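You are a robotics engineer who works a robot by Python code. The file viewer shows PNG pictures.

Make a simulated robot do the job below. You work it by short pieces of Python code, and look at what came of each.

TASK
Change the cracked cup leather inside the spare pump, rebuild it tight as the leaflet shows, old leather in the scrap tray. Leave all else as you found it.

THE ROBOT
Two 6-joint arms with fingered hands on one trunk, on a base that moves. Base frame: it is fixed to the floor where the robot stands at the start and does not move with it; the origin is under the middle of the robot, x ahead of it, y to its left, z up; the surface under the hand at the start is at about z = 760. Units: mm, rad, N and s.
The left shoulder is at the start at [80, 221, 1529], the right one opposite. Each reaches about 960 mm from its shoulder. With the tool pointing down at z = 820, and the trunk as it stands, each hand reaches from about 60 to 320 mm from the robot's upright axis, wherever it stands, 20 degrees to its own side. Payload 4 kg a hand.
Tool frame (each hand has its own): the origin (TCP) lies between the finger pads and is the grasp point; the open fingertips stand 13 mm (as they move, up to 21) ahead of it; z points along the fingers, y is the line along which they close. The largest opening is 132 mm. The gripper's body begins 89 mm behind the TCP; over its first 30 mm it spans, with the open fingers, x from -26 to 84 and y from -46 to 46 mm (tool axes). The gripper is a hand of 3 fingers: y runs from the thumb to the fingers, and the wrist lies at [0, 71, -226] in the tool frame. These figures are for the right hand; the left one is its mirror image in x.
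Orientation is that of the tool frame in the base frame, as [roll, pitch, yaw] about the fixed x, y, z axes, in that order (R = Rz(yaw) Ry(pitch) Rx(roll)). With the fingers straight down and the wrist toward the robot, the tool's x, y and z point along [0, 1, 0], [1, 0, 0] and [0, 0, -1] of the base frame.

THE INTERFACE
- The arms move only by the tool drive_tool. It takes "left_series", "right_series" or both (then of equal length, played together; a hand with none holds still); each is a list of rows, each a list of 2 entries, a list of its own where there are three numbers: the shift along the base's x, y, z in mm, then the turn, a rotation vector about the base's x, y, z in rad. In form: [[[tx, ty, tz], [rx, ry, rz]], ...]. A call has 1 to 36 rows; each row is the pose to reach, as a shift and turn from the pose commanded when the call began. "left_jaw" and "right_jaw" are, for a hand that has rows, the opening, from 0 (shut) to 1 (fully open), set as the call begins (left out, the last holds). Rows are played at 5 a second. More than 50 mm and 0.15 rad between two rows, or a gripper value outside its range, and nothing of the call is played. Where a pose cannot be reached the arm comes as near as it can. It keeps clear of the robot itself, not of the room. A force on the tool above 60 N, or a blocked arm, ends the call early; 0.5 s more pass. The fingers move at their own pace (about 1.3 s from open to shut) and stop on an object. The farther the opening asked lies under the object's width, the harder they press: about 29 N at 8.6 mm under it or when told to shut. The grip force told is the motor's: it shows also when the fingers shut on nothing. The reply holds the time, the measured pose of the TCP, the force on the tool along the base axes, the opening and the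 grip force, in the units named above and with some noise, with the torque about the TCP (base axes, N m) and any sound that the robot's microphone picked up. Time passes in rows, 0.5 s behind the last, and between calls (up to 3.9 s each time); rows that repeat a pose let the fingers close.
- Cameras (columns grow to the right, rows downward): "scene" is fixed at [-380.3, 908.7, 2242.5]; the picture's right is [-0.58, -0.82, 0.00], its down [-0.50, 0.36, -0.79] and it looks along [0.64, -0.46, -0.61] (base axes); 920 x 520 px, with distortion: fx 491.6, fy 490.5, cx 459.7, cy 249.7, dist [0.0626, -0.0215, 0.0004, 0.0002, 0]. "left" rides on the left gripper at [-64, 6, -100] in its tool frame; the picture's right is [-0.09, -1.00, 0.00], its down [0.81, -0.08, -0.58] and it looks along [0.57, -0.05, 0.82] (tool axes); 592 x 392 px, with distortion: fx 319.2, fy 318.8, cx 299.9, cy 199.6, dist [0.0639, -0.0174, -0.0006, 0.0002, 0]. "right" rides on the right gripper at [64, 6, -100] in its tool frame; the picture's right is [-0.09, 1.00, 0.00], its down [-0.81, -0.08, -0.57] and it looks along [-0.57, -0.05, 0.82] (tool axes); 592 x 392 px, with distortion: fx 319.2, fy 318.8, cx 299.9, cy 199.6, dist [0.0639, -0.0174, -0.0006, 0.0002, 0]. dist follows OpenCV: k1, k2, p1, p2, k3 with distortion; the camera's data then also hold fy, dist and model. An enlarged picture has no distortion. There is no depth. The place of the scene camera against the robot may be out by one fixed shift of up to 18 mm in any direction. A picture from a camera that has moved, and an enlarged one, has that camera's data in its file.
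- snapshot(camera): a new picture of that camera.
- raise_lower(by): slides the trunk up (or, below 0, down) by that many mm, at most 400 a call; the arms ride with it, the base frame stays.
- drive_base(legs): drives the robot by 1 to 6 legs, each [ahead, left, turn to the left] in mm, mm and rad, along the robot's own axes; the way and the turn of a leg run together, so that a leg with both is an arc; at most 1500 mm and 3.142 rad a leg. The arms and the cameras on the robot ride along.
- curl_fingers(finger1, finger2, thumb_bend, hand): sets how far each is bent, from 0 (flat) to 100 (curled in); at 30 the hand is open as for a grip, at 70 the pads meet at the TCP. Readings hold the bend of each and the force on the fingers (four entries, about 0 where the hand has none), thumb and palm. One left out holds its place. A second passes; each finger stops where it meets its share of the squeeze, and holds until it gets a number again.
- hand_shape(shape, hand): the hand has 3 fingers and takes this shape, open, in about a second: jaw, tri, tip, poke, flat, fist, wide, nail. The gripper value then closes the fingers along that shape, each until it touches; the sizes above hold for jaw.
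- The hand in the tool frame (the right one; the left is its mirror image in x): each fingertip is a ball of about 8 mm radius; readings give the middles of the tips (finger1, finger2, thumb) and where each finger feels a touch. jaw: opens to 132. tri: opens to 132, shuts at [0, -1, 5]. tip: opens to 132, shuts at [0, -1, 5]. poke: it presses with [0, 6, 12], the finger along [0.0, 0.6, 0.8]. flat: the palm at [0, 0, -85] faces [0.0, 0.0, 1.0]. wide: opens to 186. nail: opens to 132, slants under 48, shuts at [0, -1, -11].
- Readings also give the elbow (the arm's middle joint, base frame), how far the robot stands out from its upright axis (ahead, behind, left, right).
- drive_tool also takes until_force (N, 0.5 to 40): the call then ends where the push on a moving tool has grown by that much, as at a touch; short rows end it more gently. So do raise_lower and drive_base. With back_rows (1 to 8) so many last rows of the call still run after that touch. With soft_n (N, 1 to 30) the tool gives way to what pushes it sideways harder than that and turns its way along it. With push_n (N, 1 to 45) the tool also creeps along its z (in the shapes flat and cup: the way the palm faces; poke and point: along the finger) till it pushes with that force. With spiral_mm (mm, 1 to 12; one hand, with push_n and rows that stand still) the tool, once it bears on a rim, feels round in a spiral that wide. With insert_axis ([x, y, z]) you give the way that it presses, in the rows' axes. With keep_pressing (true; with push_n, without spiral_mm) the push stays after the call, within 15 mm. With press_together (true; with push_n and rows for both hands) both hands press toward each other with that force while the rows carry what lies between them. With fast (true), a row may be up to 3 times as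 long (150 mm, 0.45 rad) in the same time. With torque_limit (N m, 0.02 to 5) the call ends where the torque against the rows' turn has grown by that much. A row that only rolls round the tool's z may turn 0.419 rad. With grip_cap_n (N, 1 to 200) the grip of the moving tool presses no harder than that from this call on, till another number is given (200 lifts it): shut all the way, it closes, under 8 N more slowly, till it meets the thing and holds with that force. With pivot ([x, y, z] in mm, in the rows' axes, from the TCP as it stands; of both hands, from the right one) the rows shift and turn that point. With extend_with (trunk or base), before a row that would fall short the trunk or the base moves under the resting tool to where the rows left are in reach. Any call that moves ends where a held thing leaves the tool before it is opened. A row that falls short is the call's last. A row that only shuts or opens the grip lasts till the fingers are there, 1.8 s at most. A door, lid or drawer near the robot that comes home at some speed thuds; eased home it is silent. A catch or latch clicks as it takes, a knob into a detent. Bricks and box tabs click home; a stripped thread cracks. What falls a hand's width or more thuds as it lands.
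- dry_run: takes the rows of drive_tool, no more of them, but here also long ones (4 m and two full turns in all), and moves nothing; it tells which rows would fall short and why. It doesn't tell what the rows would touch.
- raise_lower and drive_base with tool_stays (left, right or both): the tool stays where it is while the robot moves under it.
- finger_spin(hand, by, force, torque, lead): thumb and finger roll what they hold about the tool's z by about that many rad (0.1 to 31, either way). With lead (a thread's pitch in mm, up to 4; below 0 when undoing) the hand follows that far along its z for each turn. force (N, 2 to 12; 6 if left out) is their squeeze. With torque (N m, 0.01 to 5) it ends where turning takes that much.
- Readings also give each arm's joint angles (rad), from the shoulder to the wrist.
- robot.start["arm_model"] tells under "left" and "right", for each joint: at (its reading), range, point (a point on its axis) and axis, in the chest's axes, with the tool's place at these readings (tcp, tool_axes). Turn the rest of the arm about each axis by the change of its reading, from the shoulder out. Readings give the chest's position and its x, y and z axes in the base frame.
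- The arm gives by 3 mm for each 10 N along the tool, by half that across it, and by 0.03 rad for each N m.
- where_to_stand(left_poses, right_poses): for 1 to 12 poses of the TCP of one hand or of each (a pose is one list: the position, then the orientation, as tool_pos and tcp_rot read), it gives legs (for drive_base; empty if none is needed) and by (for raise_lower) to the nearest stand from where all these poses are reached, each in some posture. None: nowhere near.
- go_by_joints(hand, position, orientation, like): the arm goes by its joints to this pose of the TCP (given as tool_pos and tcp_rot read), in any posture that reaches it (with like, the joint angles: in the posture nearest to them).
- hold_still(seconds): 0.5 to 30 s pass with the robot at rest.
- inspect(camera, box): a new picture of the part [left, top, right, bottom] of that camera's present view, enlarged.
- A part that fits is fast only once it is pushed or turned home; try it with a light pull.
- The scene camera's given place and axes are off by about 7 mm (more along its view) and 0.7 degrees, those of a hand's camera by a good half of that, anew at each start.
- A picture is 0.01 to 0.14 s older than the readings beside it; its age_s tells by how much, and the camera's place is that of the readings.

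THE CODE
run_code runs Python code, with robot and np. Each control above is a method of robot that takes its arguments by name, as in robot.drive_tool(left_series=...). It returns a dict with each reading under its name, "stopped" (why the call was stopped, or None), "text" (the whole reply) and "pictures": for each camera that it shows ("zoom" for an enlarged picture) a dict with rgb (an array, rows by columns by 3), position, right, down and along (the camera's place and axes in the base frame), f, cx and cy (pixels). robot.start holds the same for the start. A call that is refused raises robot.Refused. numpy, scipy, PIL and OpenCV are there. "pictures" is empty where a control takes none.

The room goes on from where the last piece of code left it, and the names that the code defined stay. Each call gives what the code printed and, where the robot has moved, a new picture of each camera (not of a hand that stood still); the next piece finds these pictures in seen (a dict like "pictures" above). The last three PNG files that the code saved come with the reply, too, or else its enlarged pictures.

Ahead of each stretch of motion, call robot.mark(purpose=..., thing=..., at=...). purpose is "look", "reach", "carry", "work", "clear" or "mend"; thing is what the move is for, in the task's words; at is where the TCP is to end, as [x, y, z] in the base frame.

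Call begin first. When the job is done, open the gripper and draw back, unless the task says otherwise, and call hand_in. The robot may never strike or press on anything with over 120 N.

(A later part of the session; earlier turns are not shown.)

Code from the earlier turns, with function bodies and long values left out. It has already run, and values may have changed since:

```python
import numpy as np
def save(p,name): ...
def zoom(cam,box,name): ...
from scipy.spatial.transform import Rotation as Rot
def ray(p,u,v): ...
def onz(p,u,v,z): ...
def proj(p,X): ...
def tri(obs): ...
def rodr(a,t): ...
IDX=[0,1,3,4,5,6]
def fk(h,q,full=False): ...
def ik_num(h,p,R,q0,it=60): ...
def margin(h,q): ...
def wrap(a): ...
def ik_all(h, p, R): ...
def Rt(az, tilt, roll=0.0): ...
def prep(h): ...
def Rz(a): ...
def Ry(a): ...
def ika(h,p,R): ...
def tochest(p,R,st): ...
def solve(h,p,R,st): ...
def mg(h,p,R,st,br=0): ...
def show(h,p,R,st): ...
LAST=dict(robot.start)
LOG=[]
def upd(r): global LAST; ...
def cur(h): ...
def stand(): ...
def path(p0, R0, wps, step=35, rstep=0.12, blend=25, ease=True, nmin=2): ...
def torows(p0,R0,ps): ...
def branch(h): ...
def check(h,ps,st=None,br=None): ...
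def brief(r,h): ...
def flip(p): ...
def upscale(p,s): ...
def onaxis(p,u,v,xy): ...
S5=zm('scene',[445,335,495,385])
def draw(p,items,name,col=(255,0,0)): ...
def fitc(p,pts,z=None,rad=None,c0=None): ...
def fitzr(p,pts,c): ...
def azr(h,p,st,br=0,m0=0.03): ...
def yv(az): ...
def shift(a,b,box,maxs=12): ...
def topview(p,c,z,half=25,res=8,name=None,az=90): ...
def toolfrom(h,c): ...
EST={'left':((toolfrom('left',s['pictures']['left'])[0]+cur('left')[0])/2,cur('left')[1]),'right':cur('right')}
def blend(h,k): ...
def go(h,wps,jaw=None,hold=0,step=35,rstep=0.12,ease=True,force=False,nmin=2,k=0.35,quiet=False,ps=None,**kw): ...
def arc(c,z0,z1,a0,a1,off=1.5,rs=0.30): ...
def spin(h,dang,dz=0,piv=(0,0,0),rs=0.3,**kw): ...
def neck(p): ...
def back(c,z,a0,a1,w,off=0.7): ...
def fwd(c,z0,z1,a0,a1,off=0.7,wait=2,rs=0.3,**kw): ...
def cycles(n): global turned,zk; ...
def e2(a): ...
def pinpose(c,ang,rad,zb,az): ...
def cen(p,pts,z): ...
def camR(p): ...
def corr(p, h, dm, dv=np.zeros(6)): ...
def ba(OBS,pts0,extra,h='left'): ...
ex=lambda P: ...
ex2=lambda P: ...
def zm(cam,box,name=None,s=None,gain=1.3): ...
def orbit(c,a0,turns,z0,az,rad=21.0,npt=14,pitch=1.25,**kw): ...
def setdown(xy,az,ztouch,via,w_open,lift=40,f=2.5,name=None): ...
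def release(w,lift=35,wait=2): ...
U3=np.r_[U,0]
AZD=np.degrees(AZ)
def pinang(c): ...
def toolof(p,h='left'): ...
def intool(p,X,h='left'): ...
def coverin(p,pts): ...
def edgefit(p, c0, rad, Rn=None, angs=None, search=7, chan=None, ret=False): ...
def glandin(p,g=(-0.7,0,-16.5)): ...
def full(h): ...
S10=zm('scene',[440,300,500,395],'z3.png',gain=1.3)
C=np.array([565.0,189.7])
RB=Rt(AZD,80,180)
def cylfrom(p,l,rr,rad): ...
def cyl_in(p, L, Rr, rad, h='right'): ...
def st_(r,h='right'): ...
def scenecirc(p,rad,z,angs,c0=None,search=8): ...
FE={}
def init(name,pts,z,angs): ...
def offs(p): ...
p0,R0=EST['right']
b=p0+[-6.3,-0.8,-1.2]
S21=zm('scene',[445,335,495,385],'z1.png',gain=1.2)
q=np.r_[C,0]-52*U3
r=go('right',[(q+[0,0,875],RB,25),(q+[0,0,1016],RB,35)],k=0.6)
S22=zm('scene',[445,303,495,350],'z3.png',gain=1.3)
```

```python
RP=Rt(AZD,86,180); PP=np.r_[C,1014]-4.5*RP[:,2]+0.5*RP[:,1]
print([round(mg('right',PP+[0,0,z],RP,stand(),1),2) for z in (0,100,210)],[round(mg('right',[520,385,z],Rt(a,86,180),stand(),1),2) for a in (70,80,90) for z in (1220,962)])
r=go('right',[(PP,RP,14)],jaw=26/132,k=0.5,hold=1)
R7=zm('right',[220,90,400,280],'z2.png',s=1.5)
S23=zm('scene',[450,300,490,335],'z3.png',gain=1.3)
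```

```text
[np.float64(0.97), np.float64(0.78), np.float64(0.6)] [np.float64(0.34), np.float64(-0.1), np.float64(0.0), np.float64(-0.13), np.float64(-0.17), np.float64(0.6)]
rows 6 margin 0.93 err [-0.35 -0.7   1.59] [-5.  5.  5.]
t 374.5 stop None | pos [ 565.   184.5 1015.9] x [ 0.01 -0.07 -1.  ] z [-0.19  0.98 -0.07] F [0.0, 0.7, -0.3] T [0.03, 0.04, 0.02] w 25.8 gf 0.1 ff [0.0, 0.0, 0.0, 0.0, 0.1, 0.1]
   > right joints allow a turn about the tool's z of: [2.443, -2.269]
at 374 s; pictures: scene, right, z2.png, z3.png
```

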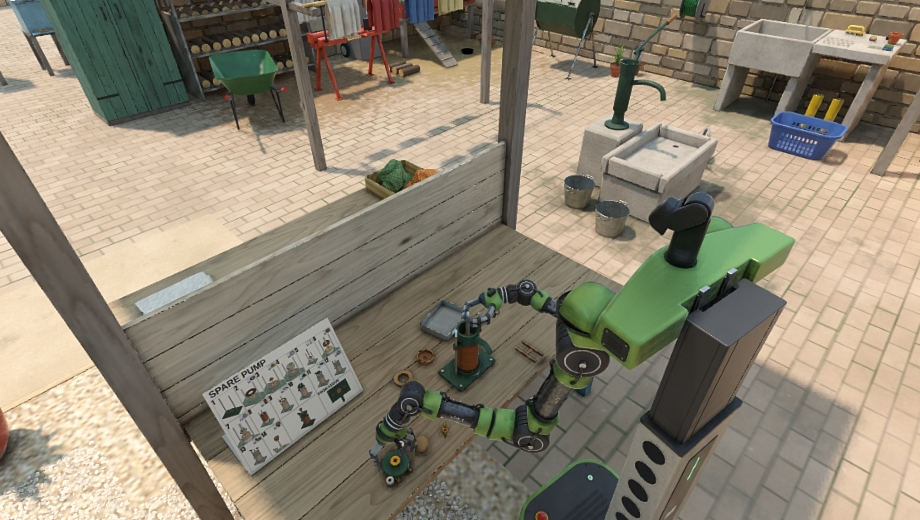

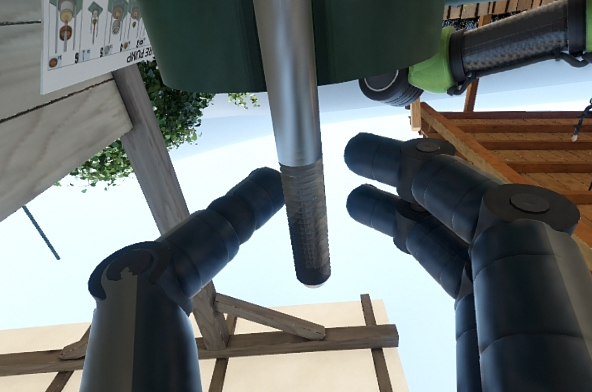

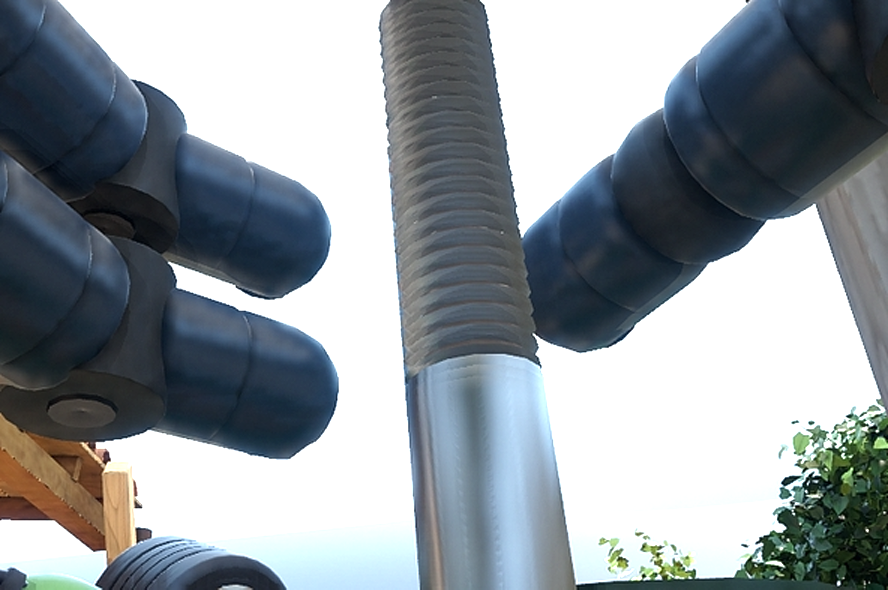

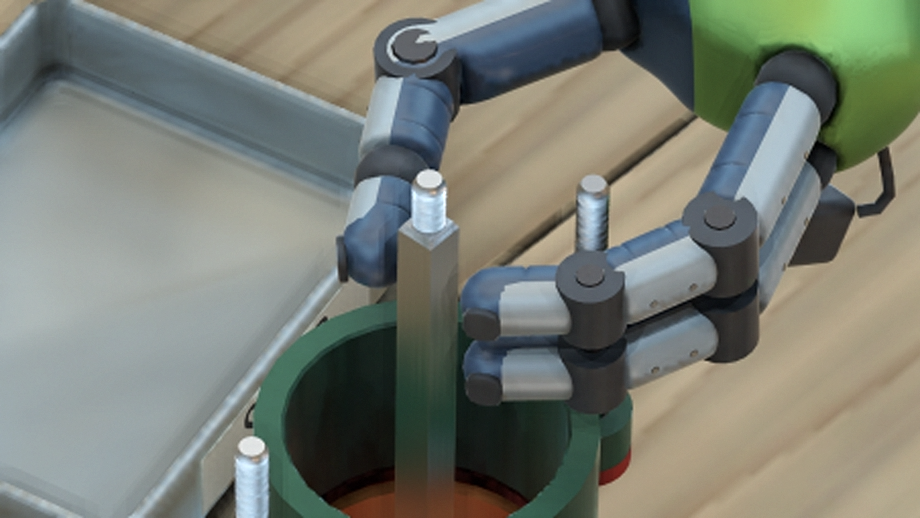

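```python
st=stand(); print(st)
def segs(f,rng=range(-180,180,5),m0=0.12):
    ok=[a for a in rng if f(a)>m0]; S=[]
    for a in ok:
        if S and a-S[-1][1]==5: S[-1][1]=a
        else: S.append([a,a])
    return S
for nm,q,zs in [('pistL',(520,385),(778,900,1020)),('pistH',(495,-52),(786,900,1030)),('pistF',(460,40),(778,900,1020)),('pistB',(690,190),(778,900,1020)),('new',(690,294),(776,850)),('tray',(800,150),(785,830)),('ring',(650,412),(790,))]:
    print(nm,'L30 A',segs(lambda a:min(mg('left',[*q,z],Rt(a,30,0),st,0) for z in zs)),'B',segs(lambda a:min(mg('left',[*q,z],Rt(a,30,0),st,1) for z in zs)),'| R86 B',segs(lambda a:min(mg('right',[*q,z],Rt(a,86,180),st,1) for z in (962,1080,1200))),'A',segs(lambda a:min(mg('right',[*q,z],Rt(a,86,180),st,0) for z in (962,))))
for a in (50,60,70,80,90):
    print(a,[solve('right',[520,385,z],Rt(a,86,180),st)[1][IDX] for z in (1220,1080,962) if solve('right',[520,385,z],Rt(a,86,180),st)])
```

```text
(3.9, 0.8, np.float64(0.0), 1365.9)
pistL L30 A [[-105, -105], [-45, 20]] B [[-105, -60], [-5, 20]] | R86 B [[100, 110]] A [[35, 110]]
pistH L30 A [[-160, -160], [-100, -35]] B [[-160, -115], [-60, -35]] | R86 B [[75, 145]] A [[-10, 55]]
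pistF L30 A [[-90, -30]] B [[-140, -105], [-50, -30]] | R86 B [[85, 155]] A [[0, 70], [160, 160]]
pistB L30 A [[-70, 10]] B [[-105, -85], [-30, 10]] | R86 B [[80, 95]] A [[10, 65], [85, 95]]
new L30 A [[-95, -90], [-60, 45]] B [[-95, -70], [-25, 45]] | R86 B [[60, 60]] A [[35, 70], [80, 80]]
tray L30 A [[-50, -25]] B [[-40, -25]] | R86 B [[40, 50]] A [[30, 55]]
ring L30 A [[-95, -75], [-50, 65]] B [[-95, -55], [-15, 65]] | R86 B [] A []
50 [array([-1.1 ,  0.57,  1.6 ,  2.01,  1.09,  2.37]), array([-1.1 ,  0.45,  1.38,  1.81,  0.97,  2.75]), array([-1.1 ,  0.46,  1.02,  1.56,  0.93, -3.11])]
60 [array([-1.03,  0.53,  1.67,  2.24,  0.94,  2.21]), array([-1.03,  0.4 ,  1.45,  1.96,  0.76,  2.62]), array([-1.03,  0.4 ,  1.11,  1.58,  0.69,  3.13])]
70 [array([-0.96,  0.52,  1.7 ,  2.52,  0.81,  2.01]), array([-0.96,  0.38,  1.48,  2.2 ,  0.55,  2.41]), array([-0.96,  0.38,  1.14,  1.58,  0.44,  3.11])]
80 [array([-0.88,  0.53,  1.68,  2.86,  0.71,  1.75]), array([-0.88,  0.39,  1.46,  2.64,  0.38,  2.01]), array([-0.88,  0.39,  1.12,  1.54,  0.18,  3.13])]
90 [array([-0.8 ,  0.56,  1.63, -3.03,  0.67,  1.44]), array([-0.8 ,  0.43,  1.4 , -2.93,  0.32,  1.32]), array([-0.8 ,  0.44,  1.05, -1.13,  0.07, -0.49])]
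at 374 s; pictures: none, as the robot has not moved
```

```python
SP=np.array([630.,-30.])
print('L',segs(lambda a:min(mg('left',[*SP,z],Rt(a,30,0),st,0) for z in (778,900,1020))))
print('R86',segs(lambda a:min(mg('right',[*SP,z],Rt(a,86,180),st,1) for z in (962,1080,1200))))
for t in (30,40):
  for nm,q,zs in [('sp',SP,(778,900,1020)),('tray',(800,130),(785,850)),('traynear',(785,100),(785,850))]:
    print(t,nm,'B',segs(lambda a:min(mg('right',[*q,z],Rt(a,t,180),st,1) for z in zs)),'A',segs(lambda a:min(mg('right',[*q,z],Rt(a,t,180),st,0) for z in zs)))
for a in (60,80,100,120):
    print(a,[solve('right',[*SP,z],Rt(a,30,180),st)[1][IDX] for z in (778,1020)],[x[IDX] for x in solve('right',[790,110,790],Rt(a,30,180),st)][1:])
Sx=S10; print('tray',[onz(Sx,u,v,790)-[9,6,0] for u,v in [(310,2),(190,135),(333,200),(449,55)]])
```

```text
L [[-90, -10]]
R86 [[35, 35], [65, 115]]
30 sp B [[10, 45], [100, 135]] A [[10, 85], [135, 135]]
30 tray B [] A []
30 traynear B [] A []
40 sp B [[0, 40], [90, 120]] A [[0, 80]]
40 tray B [] A []
40 traynear B [] A []
60 [array([-0.29,  0.19,  1.39,  2.84,  0.78,  1.13]), array([-0.29,  0.35,  1.91,  2.93,  1.43,  0.95])] []
80 [array([-0.2 ,  0.25,  1.32, -2.96,  0.73,  0.49]), array([-0.2 ,  0.39,  1.84, -3.02,  1.39,  0.6 ])] []
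100 [array([-0.14,  0.35,  1.17, -2.57,  0.85, -0.08]), array([-0.14,  0.47,  1.71, -2.72,  1.43,  0.27])] []
120 [array([-0.11,  0.5 ,  0.93, -2.34,  1.02, -0.51]), array([-0.11,  0.57,  1.53, -2.48,  1.53, -0.04])] []
tray [array([891.2,  82.1, 790. ]), array([825.35, 232.32, 790.  ]), array([712.  , 182.33, 790.  ]), array([781.96,  28.32, 790.  ])]
at 374 s; pictures: none, as the robot has not moved
```

```python
for dx,zc in ((100,1366),(140,1366),(140,1320),(180,1366)):
    s2=(4+dx,1,0,zc); print('stand',s2)
    print('  R pump',segs(lambda a:min(mg('right',[*C,z],Rt(a,86,180),s2,1) for z in (1014,1100,1215))),'R86 sp',segs(lambda a:min(mg('right',[*SP,z],Rt(a,86,180),s2,1) for z in (962,1080,1200))),
     'R30 sp',segs(lambda a:min(mg('right',[*SP,z],Rt(a,30,180),s2,1) for z in (778,900,1020))),'R30 tray',segs(lambda a:min(mg('right',[790,110,z],Rt(a,30,180),s2,1) for z in (785,850))))
    print('  L30 sp',segs(lambda a:min(mg('left',[*SP,z],Rt(a,30,0),s2,0) for z in (778,900,1020))),'new',segs(lambda a:min(mg('left',[690,294,z],Rt(a,30,0),s2,0) for z in (776,900,1040))))
```

```text
stand (104, 1, 0, 1366)
  R pump [[25, 65], [90, 155]] R86 sp [[65, 140]] R30 sp [[20, 50], [105, 150]] R30 tray [[25, 60]]
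  L30 sp [[-160, -150], [-95, -25]] new [[-120, -120], [-55, 10]]
stand (144, 1, 0, 1366)
  R pump [[25, 65], [95, 165]] R86 sp [[75, 150]] R30 sp [[25, 50], [105, 145]] R30 tray [[10, 60], [105, 115]]
  L30 sp [[-160, -160], [-95, -30]] new [[-55, 5]]
stand (144, 1, 0, 1320)
  R pump [[10, 60], [95, 170]] R86 sp [[80, 150]] R30 sp [[35, 50], [105, 135]] R30 tray [[-5, 60], [110, 130]]
  L30 sp [[-100, -40]] new [[-60, -5]]
stand (184, 1, 0, 1366)
  R pump [[25, 55], [95, 175]] R86 sp [[85, 150]] R30 sp [[30, 55], [105, 145]] R30 tray [[-5, 65], [110, 130]]
  L30 sp [[-100, -35]] new [[-55, 5]]
at 374 s; pictures: none, as the robot has not moved
```

```python
p0,R0=EST['right']; print(p0)
r=go('right',None,ps=[(p0+[0.3,0.5,0],R0)]*9,jaw=0,grip_cap_n=200,k=0.2); st_(r); print(r.get('right_touch'))
S24=zm('scene',[450,300,490,335],'z3.png',gain=1.3); print(shift(S23,S24,(408,165,450,215),20))
```

```text
[ 565.18  184.85 1015.11]
rows 9 margin 0.97 err [-0.68  0.55  2.29] [-2.  3.  2.]
t 377.2 stop None | pos [ 564.8  185.9 1017.4] x [ 0.01 -0.07 -1.  ] z [-0.19  0.98 -0.07] F [0.1, -0.3, -0.4] T [0.01, 0.0, 0.04] w 8.7 gf 29.4 ff [13.7, 13.7, 0.1, 0.1, 28.0, 0.1]
   > right joints allow a turn about the tool's z of: [2.443, -2.269]
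   tips [[11.9, 9.3, 3.3], [-11.8, 8.8, 3.7], [-0.2, -11.1, 3.0]] mean [0.51, 0.62, -0.09]
[[11.0, 4.5, 4.1], [-11.8, 4.2, 4.3], [-0.3, -5.4, 3.5]]
(array([ 3.37, -2.32]), 0.934)
at 377 s; pictures: scene, right, z3.png
```

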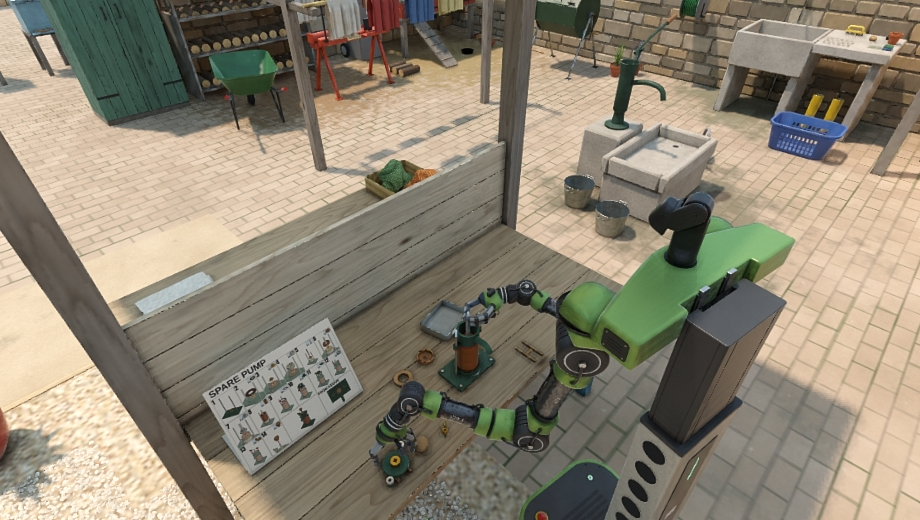

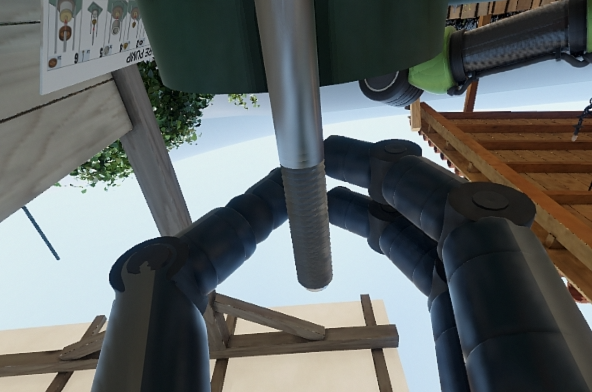

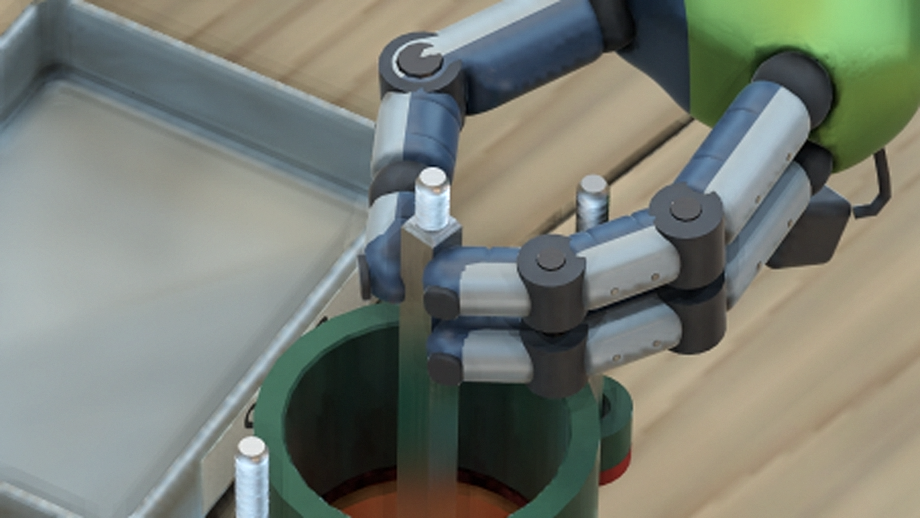

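```python
robot.mark(purpose='carry',thing='piston with old cup leather',at=[630,-30,962])
p0,R0=EST['right']; PIS_OFF=(p0.copy(),R0.copy()); print(p0)
r=go('right',[(p0+[0,0,15],R0,3)],hold=3,k=0.0,until_force=12); st_(r)
S25=zm('scene',[450,300,490,335],'z3.png',gain=1.3); print('rod',shift(S24,S25,(412,165,455,215),60),'finger',shift(S24,S25,(480,230,640,390),60))
```

```text
[ 565.34  185.46 1015.57]
rows 9 margin 0.97 err [ 1.06 -0.16  0.03] [ 2. -2.  0.]
t 379.3 stop None | pos [ 566.4  185.3 1030.6] x [ 0.01 -0.07 -1.  ] z [-0.19  0.98 -0.07] F [-0.3, 0.2, -5.6] T [-0.02, 0.03, -0.01] w 8.6 gf 28.8 ff [14.4, 13.1, 0.0, 0.1, 27.4, 0.0]
   > right joints allow a turn about the tool's z of: [2.443, -2.269]
   tips [[11.9, 9.3, 3.3], [-11.8, 8.8, 3.7], [-0.2, -11.1, 3.0]] mean [-0.05, 0.26, -5.95]
rod (array([  0.27, -47.56]), 0.984) finger (array([  0.41, -47.12]), 0.971)
at 379 s; pictures: scene, right, z3.png
```

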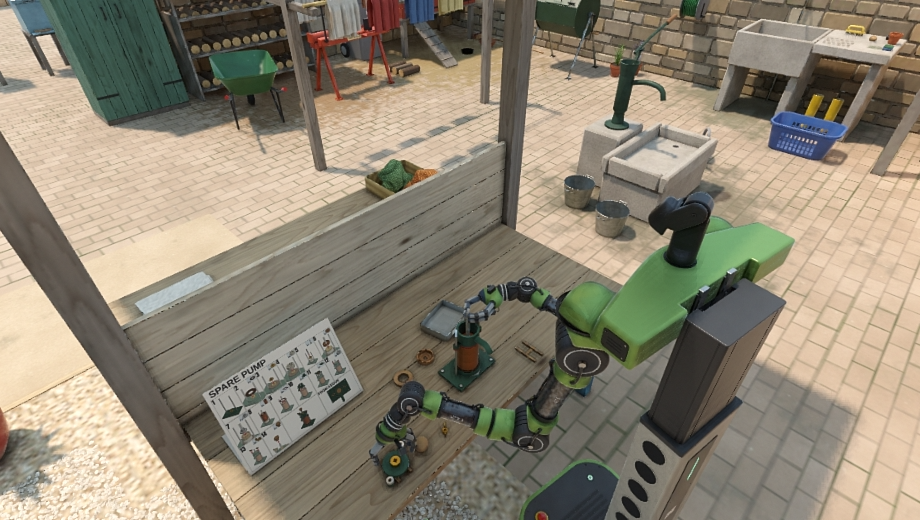

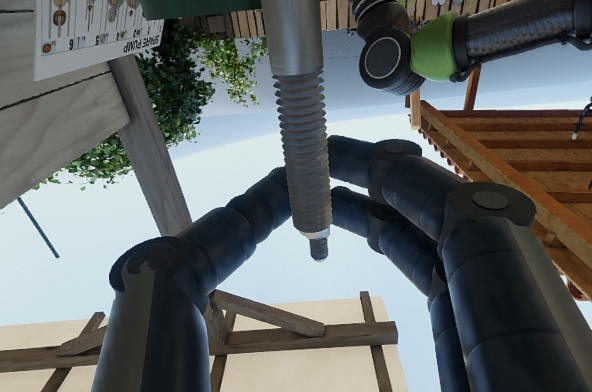

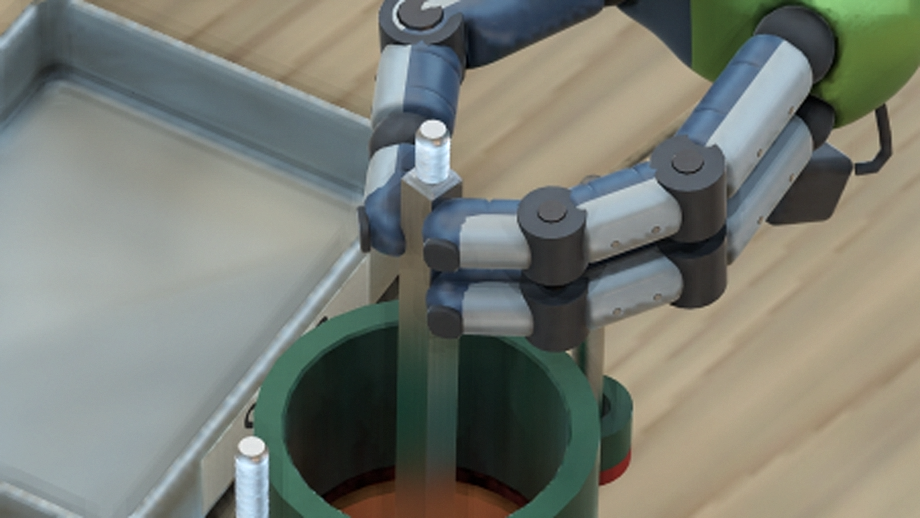

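```python
p0,R0=EST['right']
r=go('right',[(p0+[0,0,135],R0,5)],k=0.0,until_force=2.8); st_(r)
S26=zm('scene',[445,303,495,350],'z3.png',gain=1.3)
R8=zm('right',[220,90,400,280],'z2.png',s=1.5)
```

```text
rows 28 margin 0.69 err [ -0.04   0.54 -52.07] [ 2. -4. -2.]
t 383.7 stop stopped in row 19 (right hand): the force on the tool changed by as much as was asked; the commanded pose now lies on the row's line, as far along as the tool got | pos [ 565.3  186.  1113.5] x [ 0.01 -0.07 -1.  ] z [-0.19  0.98 -0.07] F [-0.2, -1.0, -8.5] T [-0.02, 0.0, 0.0] w 8.5 gf 28.7 ff [13.1, 12.8, 0.0, 0.0, 26.2, 0.0]
   > right joints allow a turn about the tool's z of: [2.094, -2.618]
   > stopped in row 19 (right hand): the force on the tool changed by as much as was asked; the commanded pose now lies on the row's line, as far along as the tool got
   tips [[11.9, 9.3, 3.3], [-11.8, 8.8, 3.7], [-0.5, -11.5, 2.4]] mean None
at 384 s; pictures: scene, right, z3.png, z2.png
```

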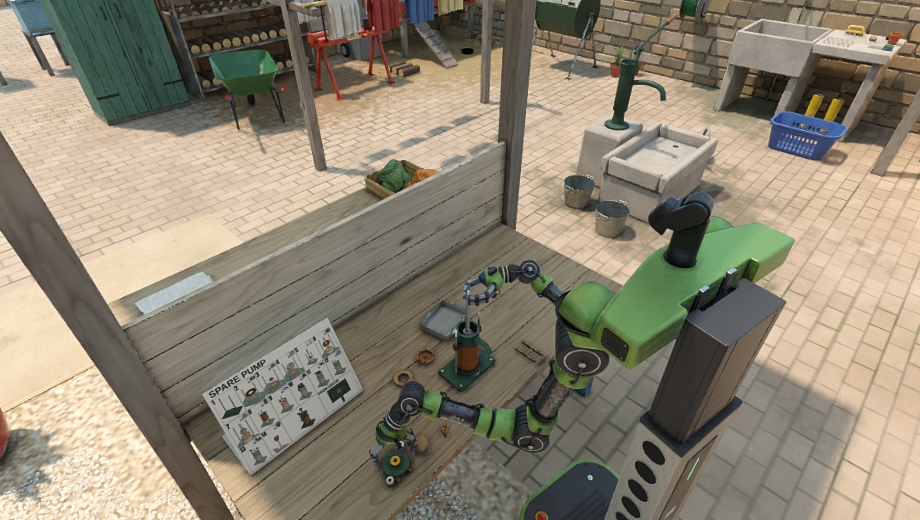

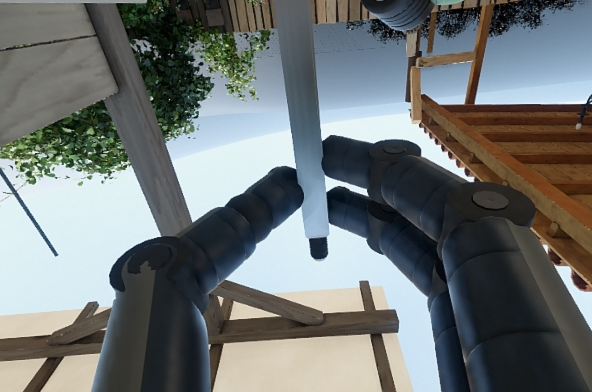

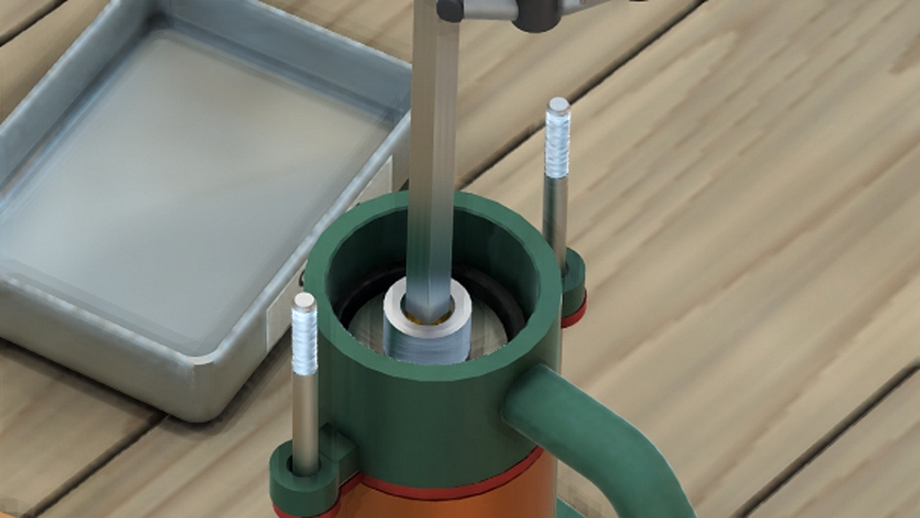

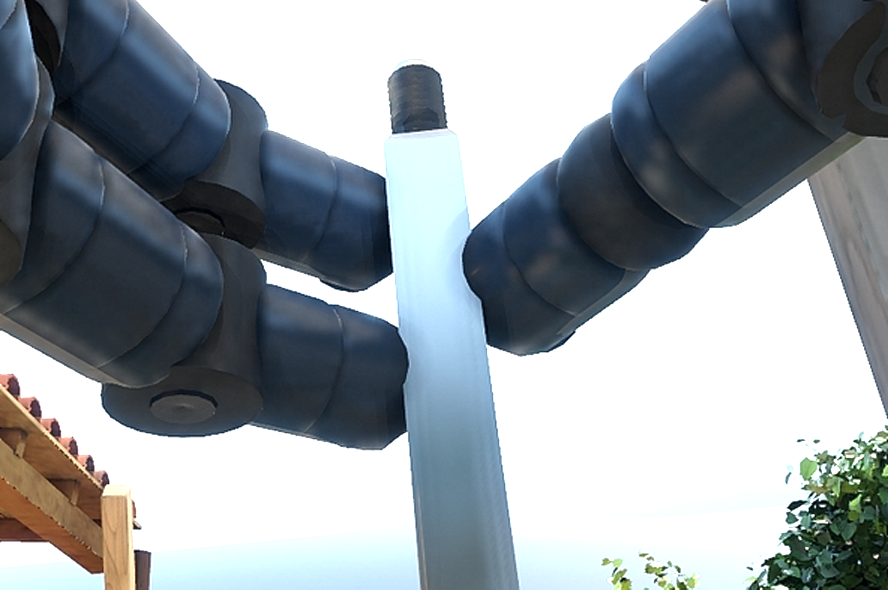

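```python
S27=zm('scene',[457,318,479,342],'z3.png',gain=2.2)
print('head',shift(S22,S26,(310,290,560,400)),'ear L',shift(S22,S26,(270,440,345,510)),'ear R',shift(S22,S26,(562,245,595,335)),'far rim',shift(S22,S26,(320,190,405,260)))
```

```text
head (array([ -9, -12]), -1) ear L (array([-1.93, -1.9 ]), 0.958) ear R (array([-1.33, -0.  ]), 0.982) far rim (array([ 0.92, -1.97]), 0.993)
at 384 s; pictures: z3.png
```

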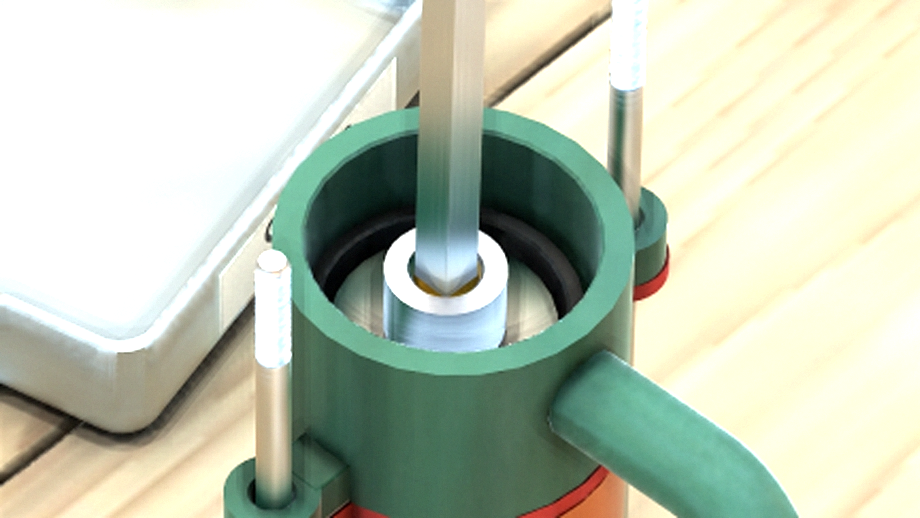

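```python
p0,R0=EST['right']; p0=p0+[0,0,0.4]; EST['right']=(p0,R0); a=p0+[-0.8,-1.6,-2.0]
r=go('right',None,ps=[(p0+[0,0,-1.5],R0),(a,R0),(a,R0),(a,R0)],k=0.0); st_(r)
r=go('right',[(a+[0,0,45],R0,4)],k=0.0,until_force=2.8); st_(r)
S26=zm('scene',[445,303,495,350],'z3.png',gain=1.5)
print('ear L',shift(S22,S26,(270,440,345,510)),'ear R',shift(S22,S26,(562,245,595,335)))
```

```text
rows 4 margin 0.79 err [ 1.  -1.7 -0.2] [-0.  2.  1.]
t 384.6 stop None | pos [ 565.5  182.7 1111.7] x [ 0.01 -0.07 -1.  ] z [-0.19  0.98 -0.07] F [0.7, -0.8, -6.3] T [-0.05, 0.02, 0.01] w 8.5 gf 28.8 ff [13.6, 12.6, 0.0, 0.1, 26.1, 0.0]
   > right joints allow a turn about the tool's z of: [2.094, -2.618]
   tips [[11.9, 9.3, 3.3], [-11.8, 8.8, 3.7], [-0.5, -11.5, 2.4]] mean [0.24, 0.1, -6.32]
rows 13 margin 0.70 err [ -0.5  -0.4 -42.9] [1. 0. 2.]
t 385.9 stop stopped in row 3 (right hand): the force on the tool changed by as much as was asked; the commanded pose now lies on the row's line, as far along as the tool got | pos [ 564.  184. 1114.] x [ 0.01 -0.07 -1.  ] z [-0.19  0.98 -0.07] F [0.3, 0.1, -7.8] T [-0.04, -0.01, 0.02] w 8.4 gf 28.9 ff [13.3, 13.2, 0.0, 0.1, 26.6, 0.0]
   > right joints allow a turn about the tool's z of: [2.094, -2.618]
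   > stopped in row 3 (right hand): the force on the tool changed by as much as was asked; the commanded pose now lies on the row's line, as far along as the tool got
   tips [[12.2, 8.2, 3.9], [-11.8, 8.8, 3.7], [-0.5, -11.5, 2.4]] mean None
ear L (array([-1.98, -1.61]), 0.952) ear R (array([-1.29,  0.29]), 0.977)
at 386 s; pictures: scene, z3.png
```

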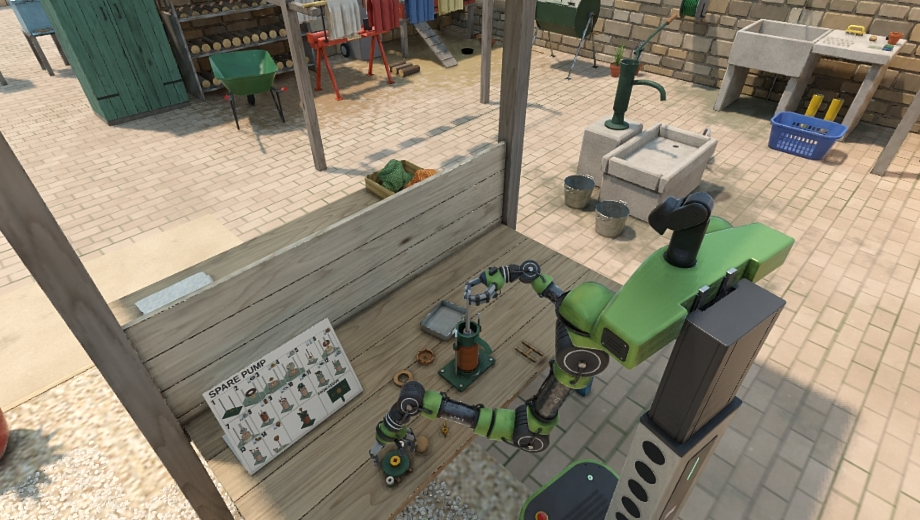

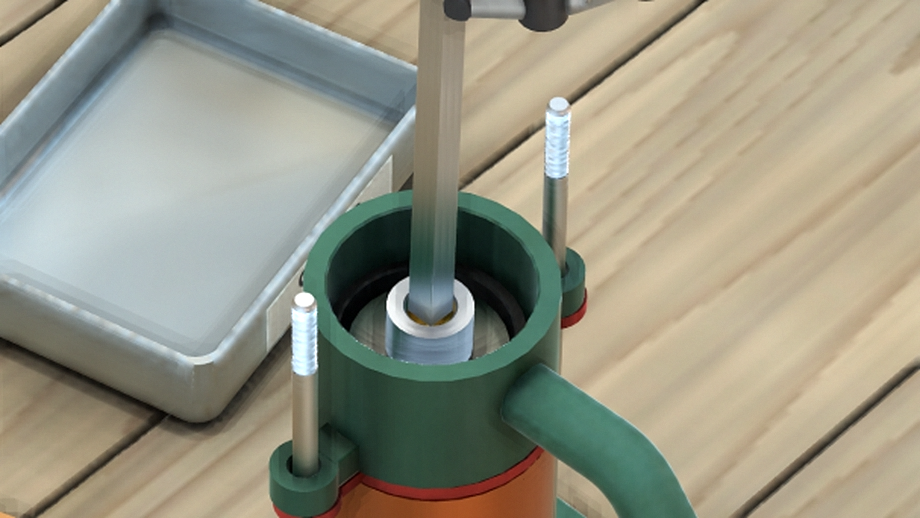

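```python
import inspect as _i
a=zm('scene',[430,270,520,390],'a.png',gain=1.3)
b=zm('scene',[445,303,495,350],'b.png',gain=1.4)
pr=full('right'); save(pr,'c.png')
print({k:LAST[k] for k in LAST if k.startswith('right_')})
print(FE)
```

```text
{'right_tool_pos': [564.0, 184.0, 1114.0], 'right_tcp_rot': [-3.141, 1.501, -1.379], 'right_contact_force': [0.3, 0.1, -7.8], 'right_torque': [-0.04, -0.01, 0.02], 'right_grip_width': 8.4, 'right_gripper_force': 28.9, 'right_shape': 'jaw', 'right_bend': [70.0, 70.0, 67.0], 'right_finger forces': [13.3, 13.2, 0.0, 0.1, 26.6, 0.0], 'right_fingertips': [[12.2, 8.2, 3.9], [-11.8, 8.8, 3.7], [-0.5, -11.5, 2.4]], 'right_joint angles': [-0.354, 0.333, 0.0, 1.665, -2.077, 0.838, 0.602], 'right_elbow': [230.8, -166.8, 1021.4], 'right_mean force': [0.24, 0.1, -6.32], 'right_touch': [[11.2, 3.0, 4.4], [-12.0, 3.6, 4.3], [0.2, -6.2, 3.3]]}
{'barrel': (np.float64(41.046557079794844), 787, range(100, 226, 4), array([578.63, 194.3 ])), 'foot': (np.float64(45.89380355521176), 783, range(105, 236, 4), array([576.11, 193.38])), 'topg': (np.float64(44.91311600047264), 912, range(125, 205, 3), array([578.82, 195.84]))}
at 386 s; pictures: a.png, b.png, c.png
```

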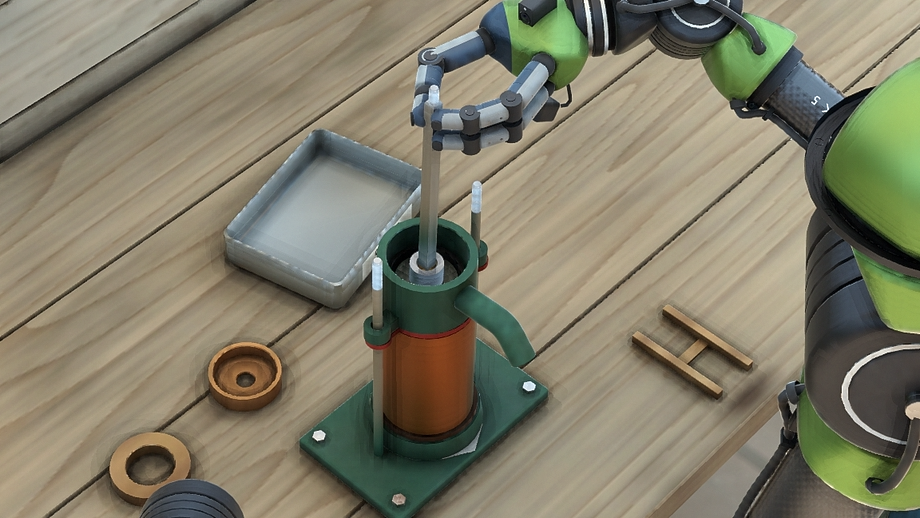

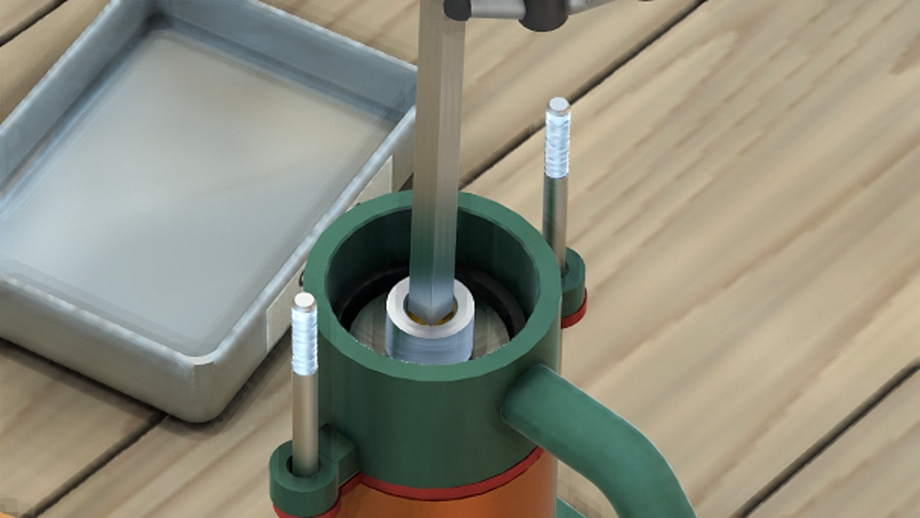

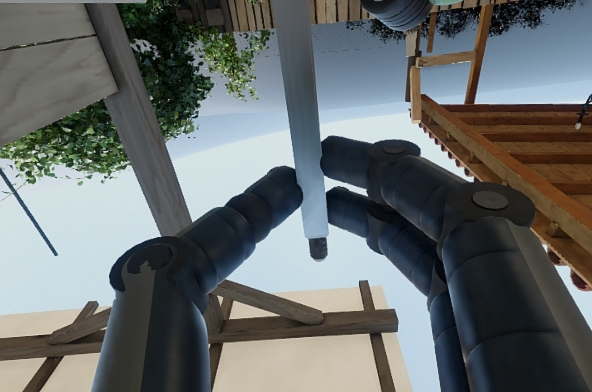

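```python
b=zm('scene',[445,303,495,350],None,gain=1.4)
print(S22['rgb'].shape, S22['f'],b['f'],S22['cx'],b['cx'])
boxes={'leftear':(268,430,350,500),'rightear':(555,240,595,330),'rimL':(300,230,345,285),'rimR':(520,250,565,340),'rimnear':(400,365,470,395),'rimfar':(470,190,530,230),'spout':(560,390,690,490),'gasketnear':(400,470,520,505),'TL':(285,285,325,380),'TR':(540,92,578,180)}
for n,bx in boxes.items(): print(n,shift(S22,b,bx))
from PIL import Image
A=S22['rgb'].astype(float);B=b['rgb'].astype(float)
A*=B[:,700:].mean()/A[:,700:].mean()
Image.fromarray(np.clip(A,0,255).astype(np.uint8)).save('a.png')
d=np.stack([A.mean(2),B.mean(2),B.mean(2)],2)
Image.fromarray(np.clip(d[150:520,240:720],0,255).astype(np.uint8)).resize((960,740),Image.LANCZOS).save('b.png')
for l in LOG[-6:]: print(l['t'],l['stopped'],l.get('right_tool_pos'),l.get('right_contact_force'),l.get('right_torque'),l.get('right_mean force'))
```

```text
(518, 920, 3) 5425.4 5425.4 346.2 346.2
leftear (array([-1.78, -1.56]), 0.971)
rightear (array([-1.34,  0.28]), 0.976)
rimL (array([-1.29,  0.58]), 0.978)
rimR (array([-1.79,  0.73]), 0.964)
rimnear (array([-1.3 , -0.05]), 0.99)
rimfar (array([-0.94, -0.09]), 0.997)
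spout (array([-2.86,  0.86]), 0.995)
gasketnear (array([-0.83, -0.3 ]), 0.989)
TL (array([0.07, 0.06]), 0.995)
TR (array([-0.05,  0.12]), 0.783)
374.5 None [565.0, 184.5, 1015.9] [0.0, 0.7, -0.3] [0.03, 0.04, 0.02] None
377.2 None [564.8, 185.9, 1017.4] [0.1, -0.3, -0.4] [0.01, 0.0, 0.04] [0.51, 0.62, -0.09]
379.3 None [566.4, 185.3, 1030.6] [-0.3, 0.2, -5.6] [-0.02, 0.03, -0.01] [-0.05, 0.26, -5.95]
383.7 stopped in row 19 (right hand): the force on the tool changed by as much as was asked; the commanded pose now lies on the row's line, as far along as the tool got [565.3, 186.0, 1113.5] [-0.2, -1.0, -8.5] [-0.02, 0.0, 0.0] None
384.6 None [565.5, 182.7, 1111.7] [0.7, -0.8, -6.3] [-0.05, 0.02, 0.01] [0.24, 0.1, -6.32]
385.9 stopped in row 3 (right hand): the force on the tool changed by as much as was asked; the commanded pose now lies on the row's line, as far along as the tool got [564.0, 184.0, 1114.0] [0.3, 0.1, -7.8] [-0.04, -0.01, 0.02] None
at 386 s; pictures: a.png, b.png
```

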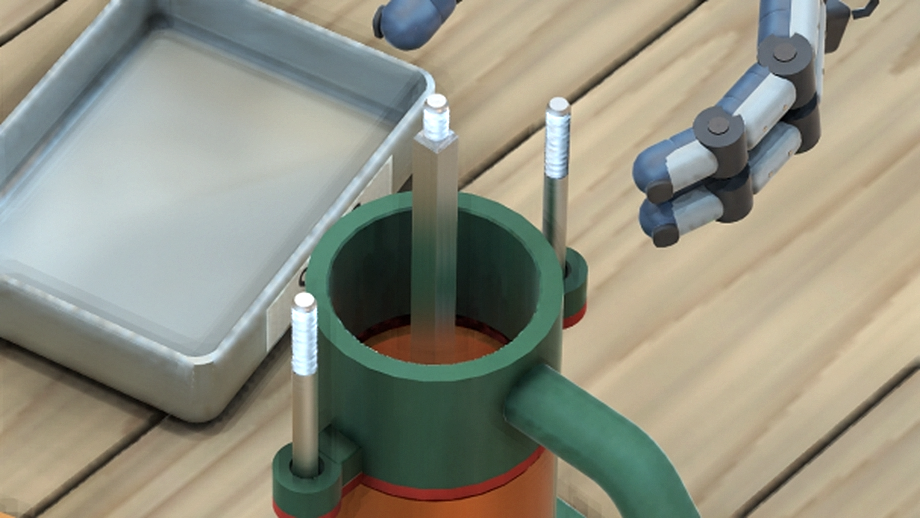

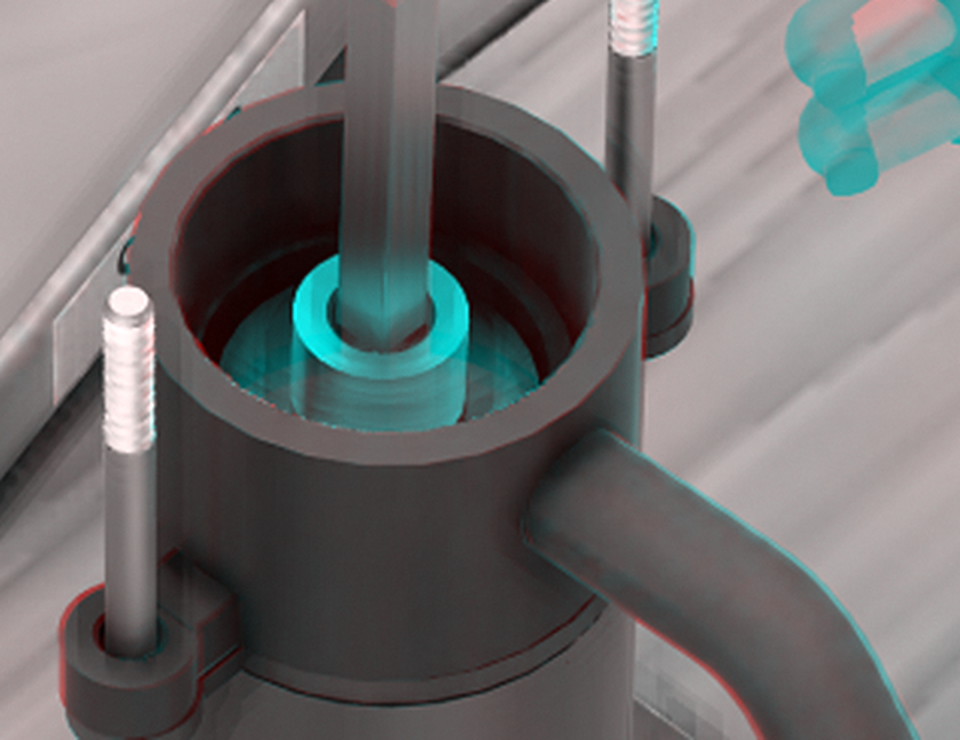

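```python
r=robot.snapshot(camera='right'); print(r.keys()); print(r['text'][:600])
pl=full('left'); save(pl,'c.png')
b=zm('scene',[456,318,480,342],'a.png',gain=2.0)
```

```text
dict_keys(['stopped', 'text', 'taken', 'pictures'])
taken
at 386 s; pictures: c.png, a.png
```

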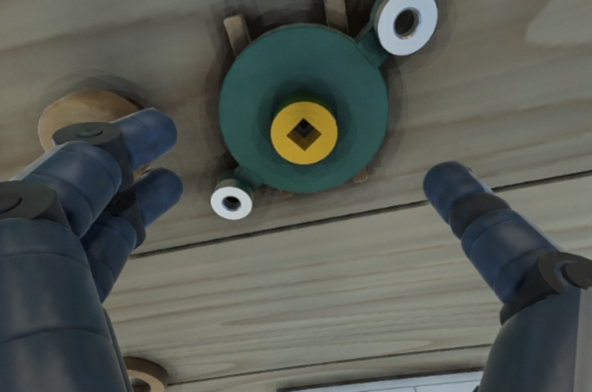

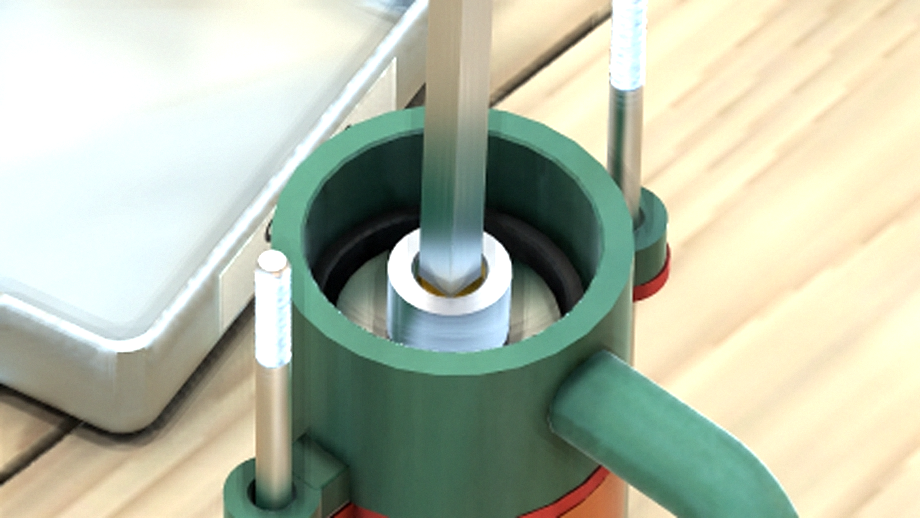

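```python
robot.mark(purpose='work',thing='piston rod',at=[564,184,1112])
p,R=EST['right']
R2=Rot.from_rotvec(np.array([-0.82,0.58,0])*0.010).as_matrix()@R
r=go('right',[],ps=[(p+[0,0,-2],R),(p+[0,0,-2.2],R2)],hold=2,k=0.0); st_(r)
b=zm('scene',[456,318,480,342],'a.png',gain=2.0)
b=zm('scene',[445,303,495,350],None,gain=1.4)
for n,bx in boxes.items(): print(n,shift(S22,b,bx))
```

```text
rows 4 margin 0.78 err [ 2.3 -0.1  0.4] [ 0.  3. -1.]
t 386.8 stop None | pos [ 566.3  183.9 1112.2] x [ 0.   -0.08 -1.  ] z [-0.19  0.98 -0.08] F [0.0, 0.6, -6.6] T [0.0, -0.02, 0.03] w 8.4 gf 29.2 ff [13.3, 13.4, 0.0, 0.1, 26.7, 0.0]
   > right joints allow a turn about the tool's z of: [1.92, -2.618]
   tips [[12.2, 8.2, 3.9], [-11.8, 8.8, 3.7], [-0.5, -11.5, 2.4]] mean [-0.1, -0.46, -6.4]
leftear (array([-1.82, -0.87]), 0.974)
rightear (array([-1.73,  0.63]), 0.975)
rimL (array([-1.43,  0.53]), 0.972)
rimR (array([-2.38,  0.17]), 0.965)
rimnear (array([-2.09, -0.41]), 0.988)
rimfar (array([-1.82, -0.11]), 0.996)
spout (array([-3.22,  0.26]), 0.995)
gasketnear (array([-1.  , -0.27]), 0.992)
TL (array([0.06, 0.08]), 0.994)
TR (array([-0.04,  0.15]), 0.781)
at 387 s; pictures: scene, a.png
```

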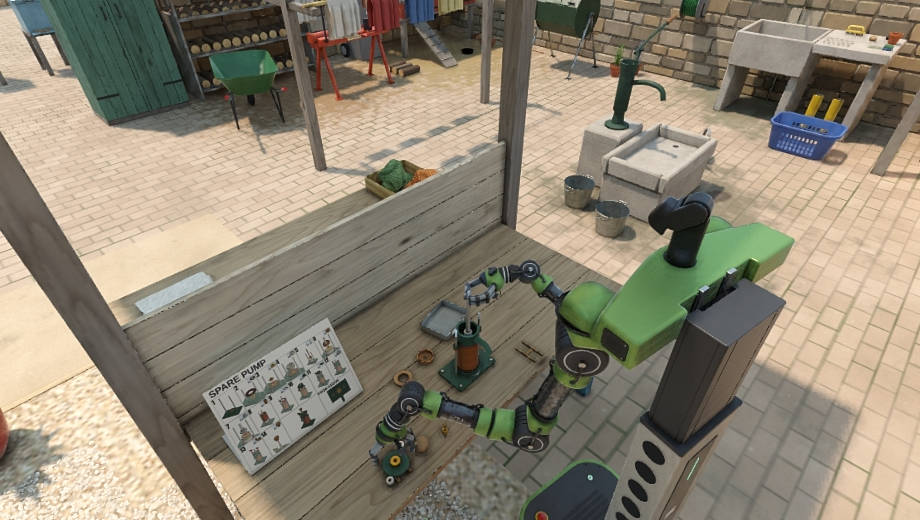

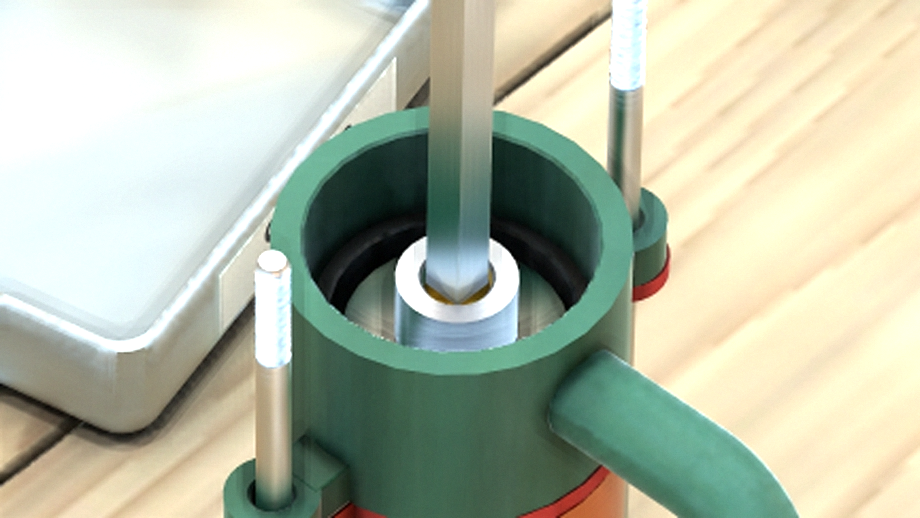

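```python
p,R=EST['right']
R2=Rot.from_rotvec(np.array([-0.82,0.58,0])*-0.002).as_matrix()@R
robot.mark(purpose='work',thing='piston rod',at=[564,184,1150])
r=go('right',[(p+[0,0,6],R2,3),(p+[0,0,40],R2,5)],k=0.0,until_force=3.0); st_(r)
b=zm('scene',[445,303,495,350],'a.png',gain=1.4)
for n,bx in boxes.items(): print(n,shift(S22,b,bx))
```

```text
rows 10 margin 0.71 err [  0.7  -0.8 -37.7] [-2.  3. -0.]
t 388.0 stop stopped in row 4 (right hand): the force on the tool changed by as much as was asked; the commanded pose now lies on the row's line, as far along as the tool got | pos [ 564.7  183.2 1114.1] x [ 0.01 -0.08 -1.  ] z [-0.19  0.98 -0.08] F [0.4, 0.9, -6.8] T [0.0, 0.0, -0.04] w 8.4 gf 29.3 ff [12.8, 13.5, 0.0, 0.0, 26.6, 0.0]
   > right joints allow a turn about the tool's z of: [1.92, -2.618]
   > stopped in row 4 (right hand): the force on the tool changed by as much as was asked; the commanded pose now lies on the row's line, as far along as the tool got
   tips [[12.2, 8.2, 3.9], [-11.8, 8.8, 3.7], [-0.5, -11.5, 2.4]] mean None
leftear (array([-1.55, -1.52]), 0.976)
rightear (array([-0.84,  0.1 ]), 0.985)
rimL (array([-1.08,  0.65]), 0.987)
rimR (array([-0.92,  0.3 ]), 0.972)
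rimnear (array([-0.6 , -0.15]), 0.989)
rimfar (array([ 0.09, -0.14]), 0.997)
spout (array([-2.07,  1.  ]), 0.995)
gasketnear (array([ 1.4, -0.6]), 0.988)
TL (array([0.08, 0.05]), 0.995)
TR (array([-0.04,  0.12]), 0.784)
at 388 s; pictures: scene, a.png
```

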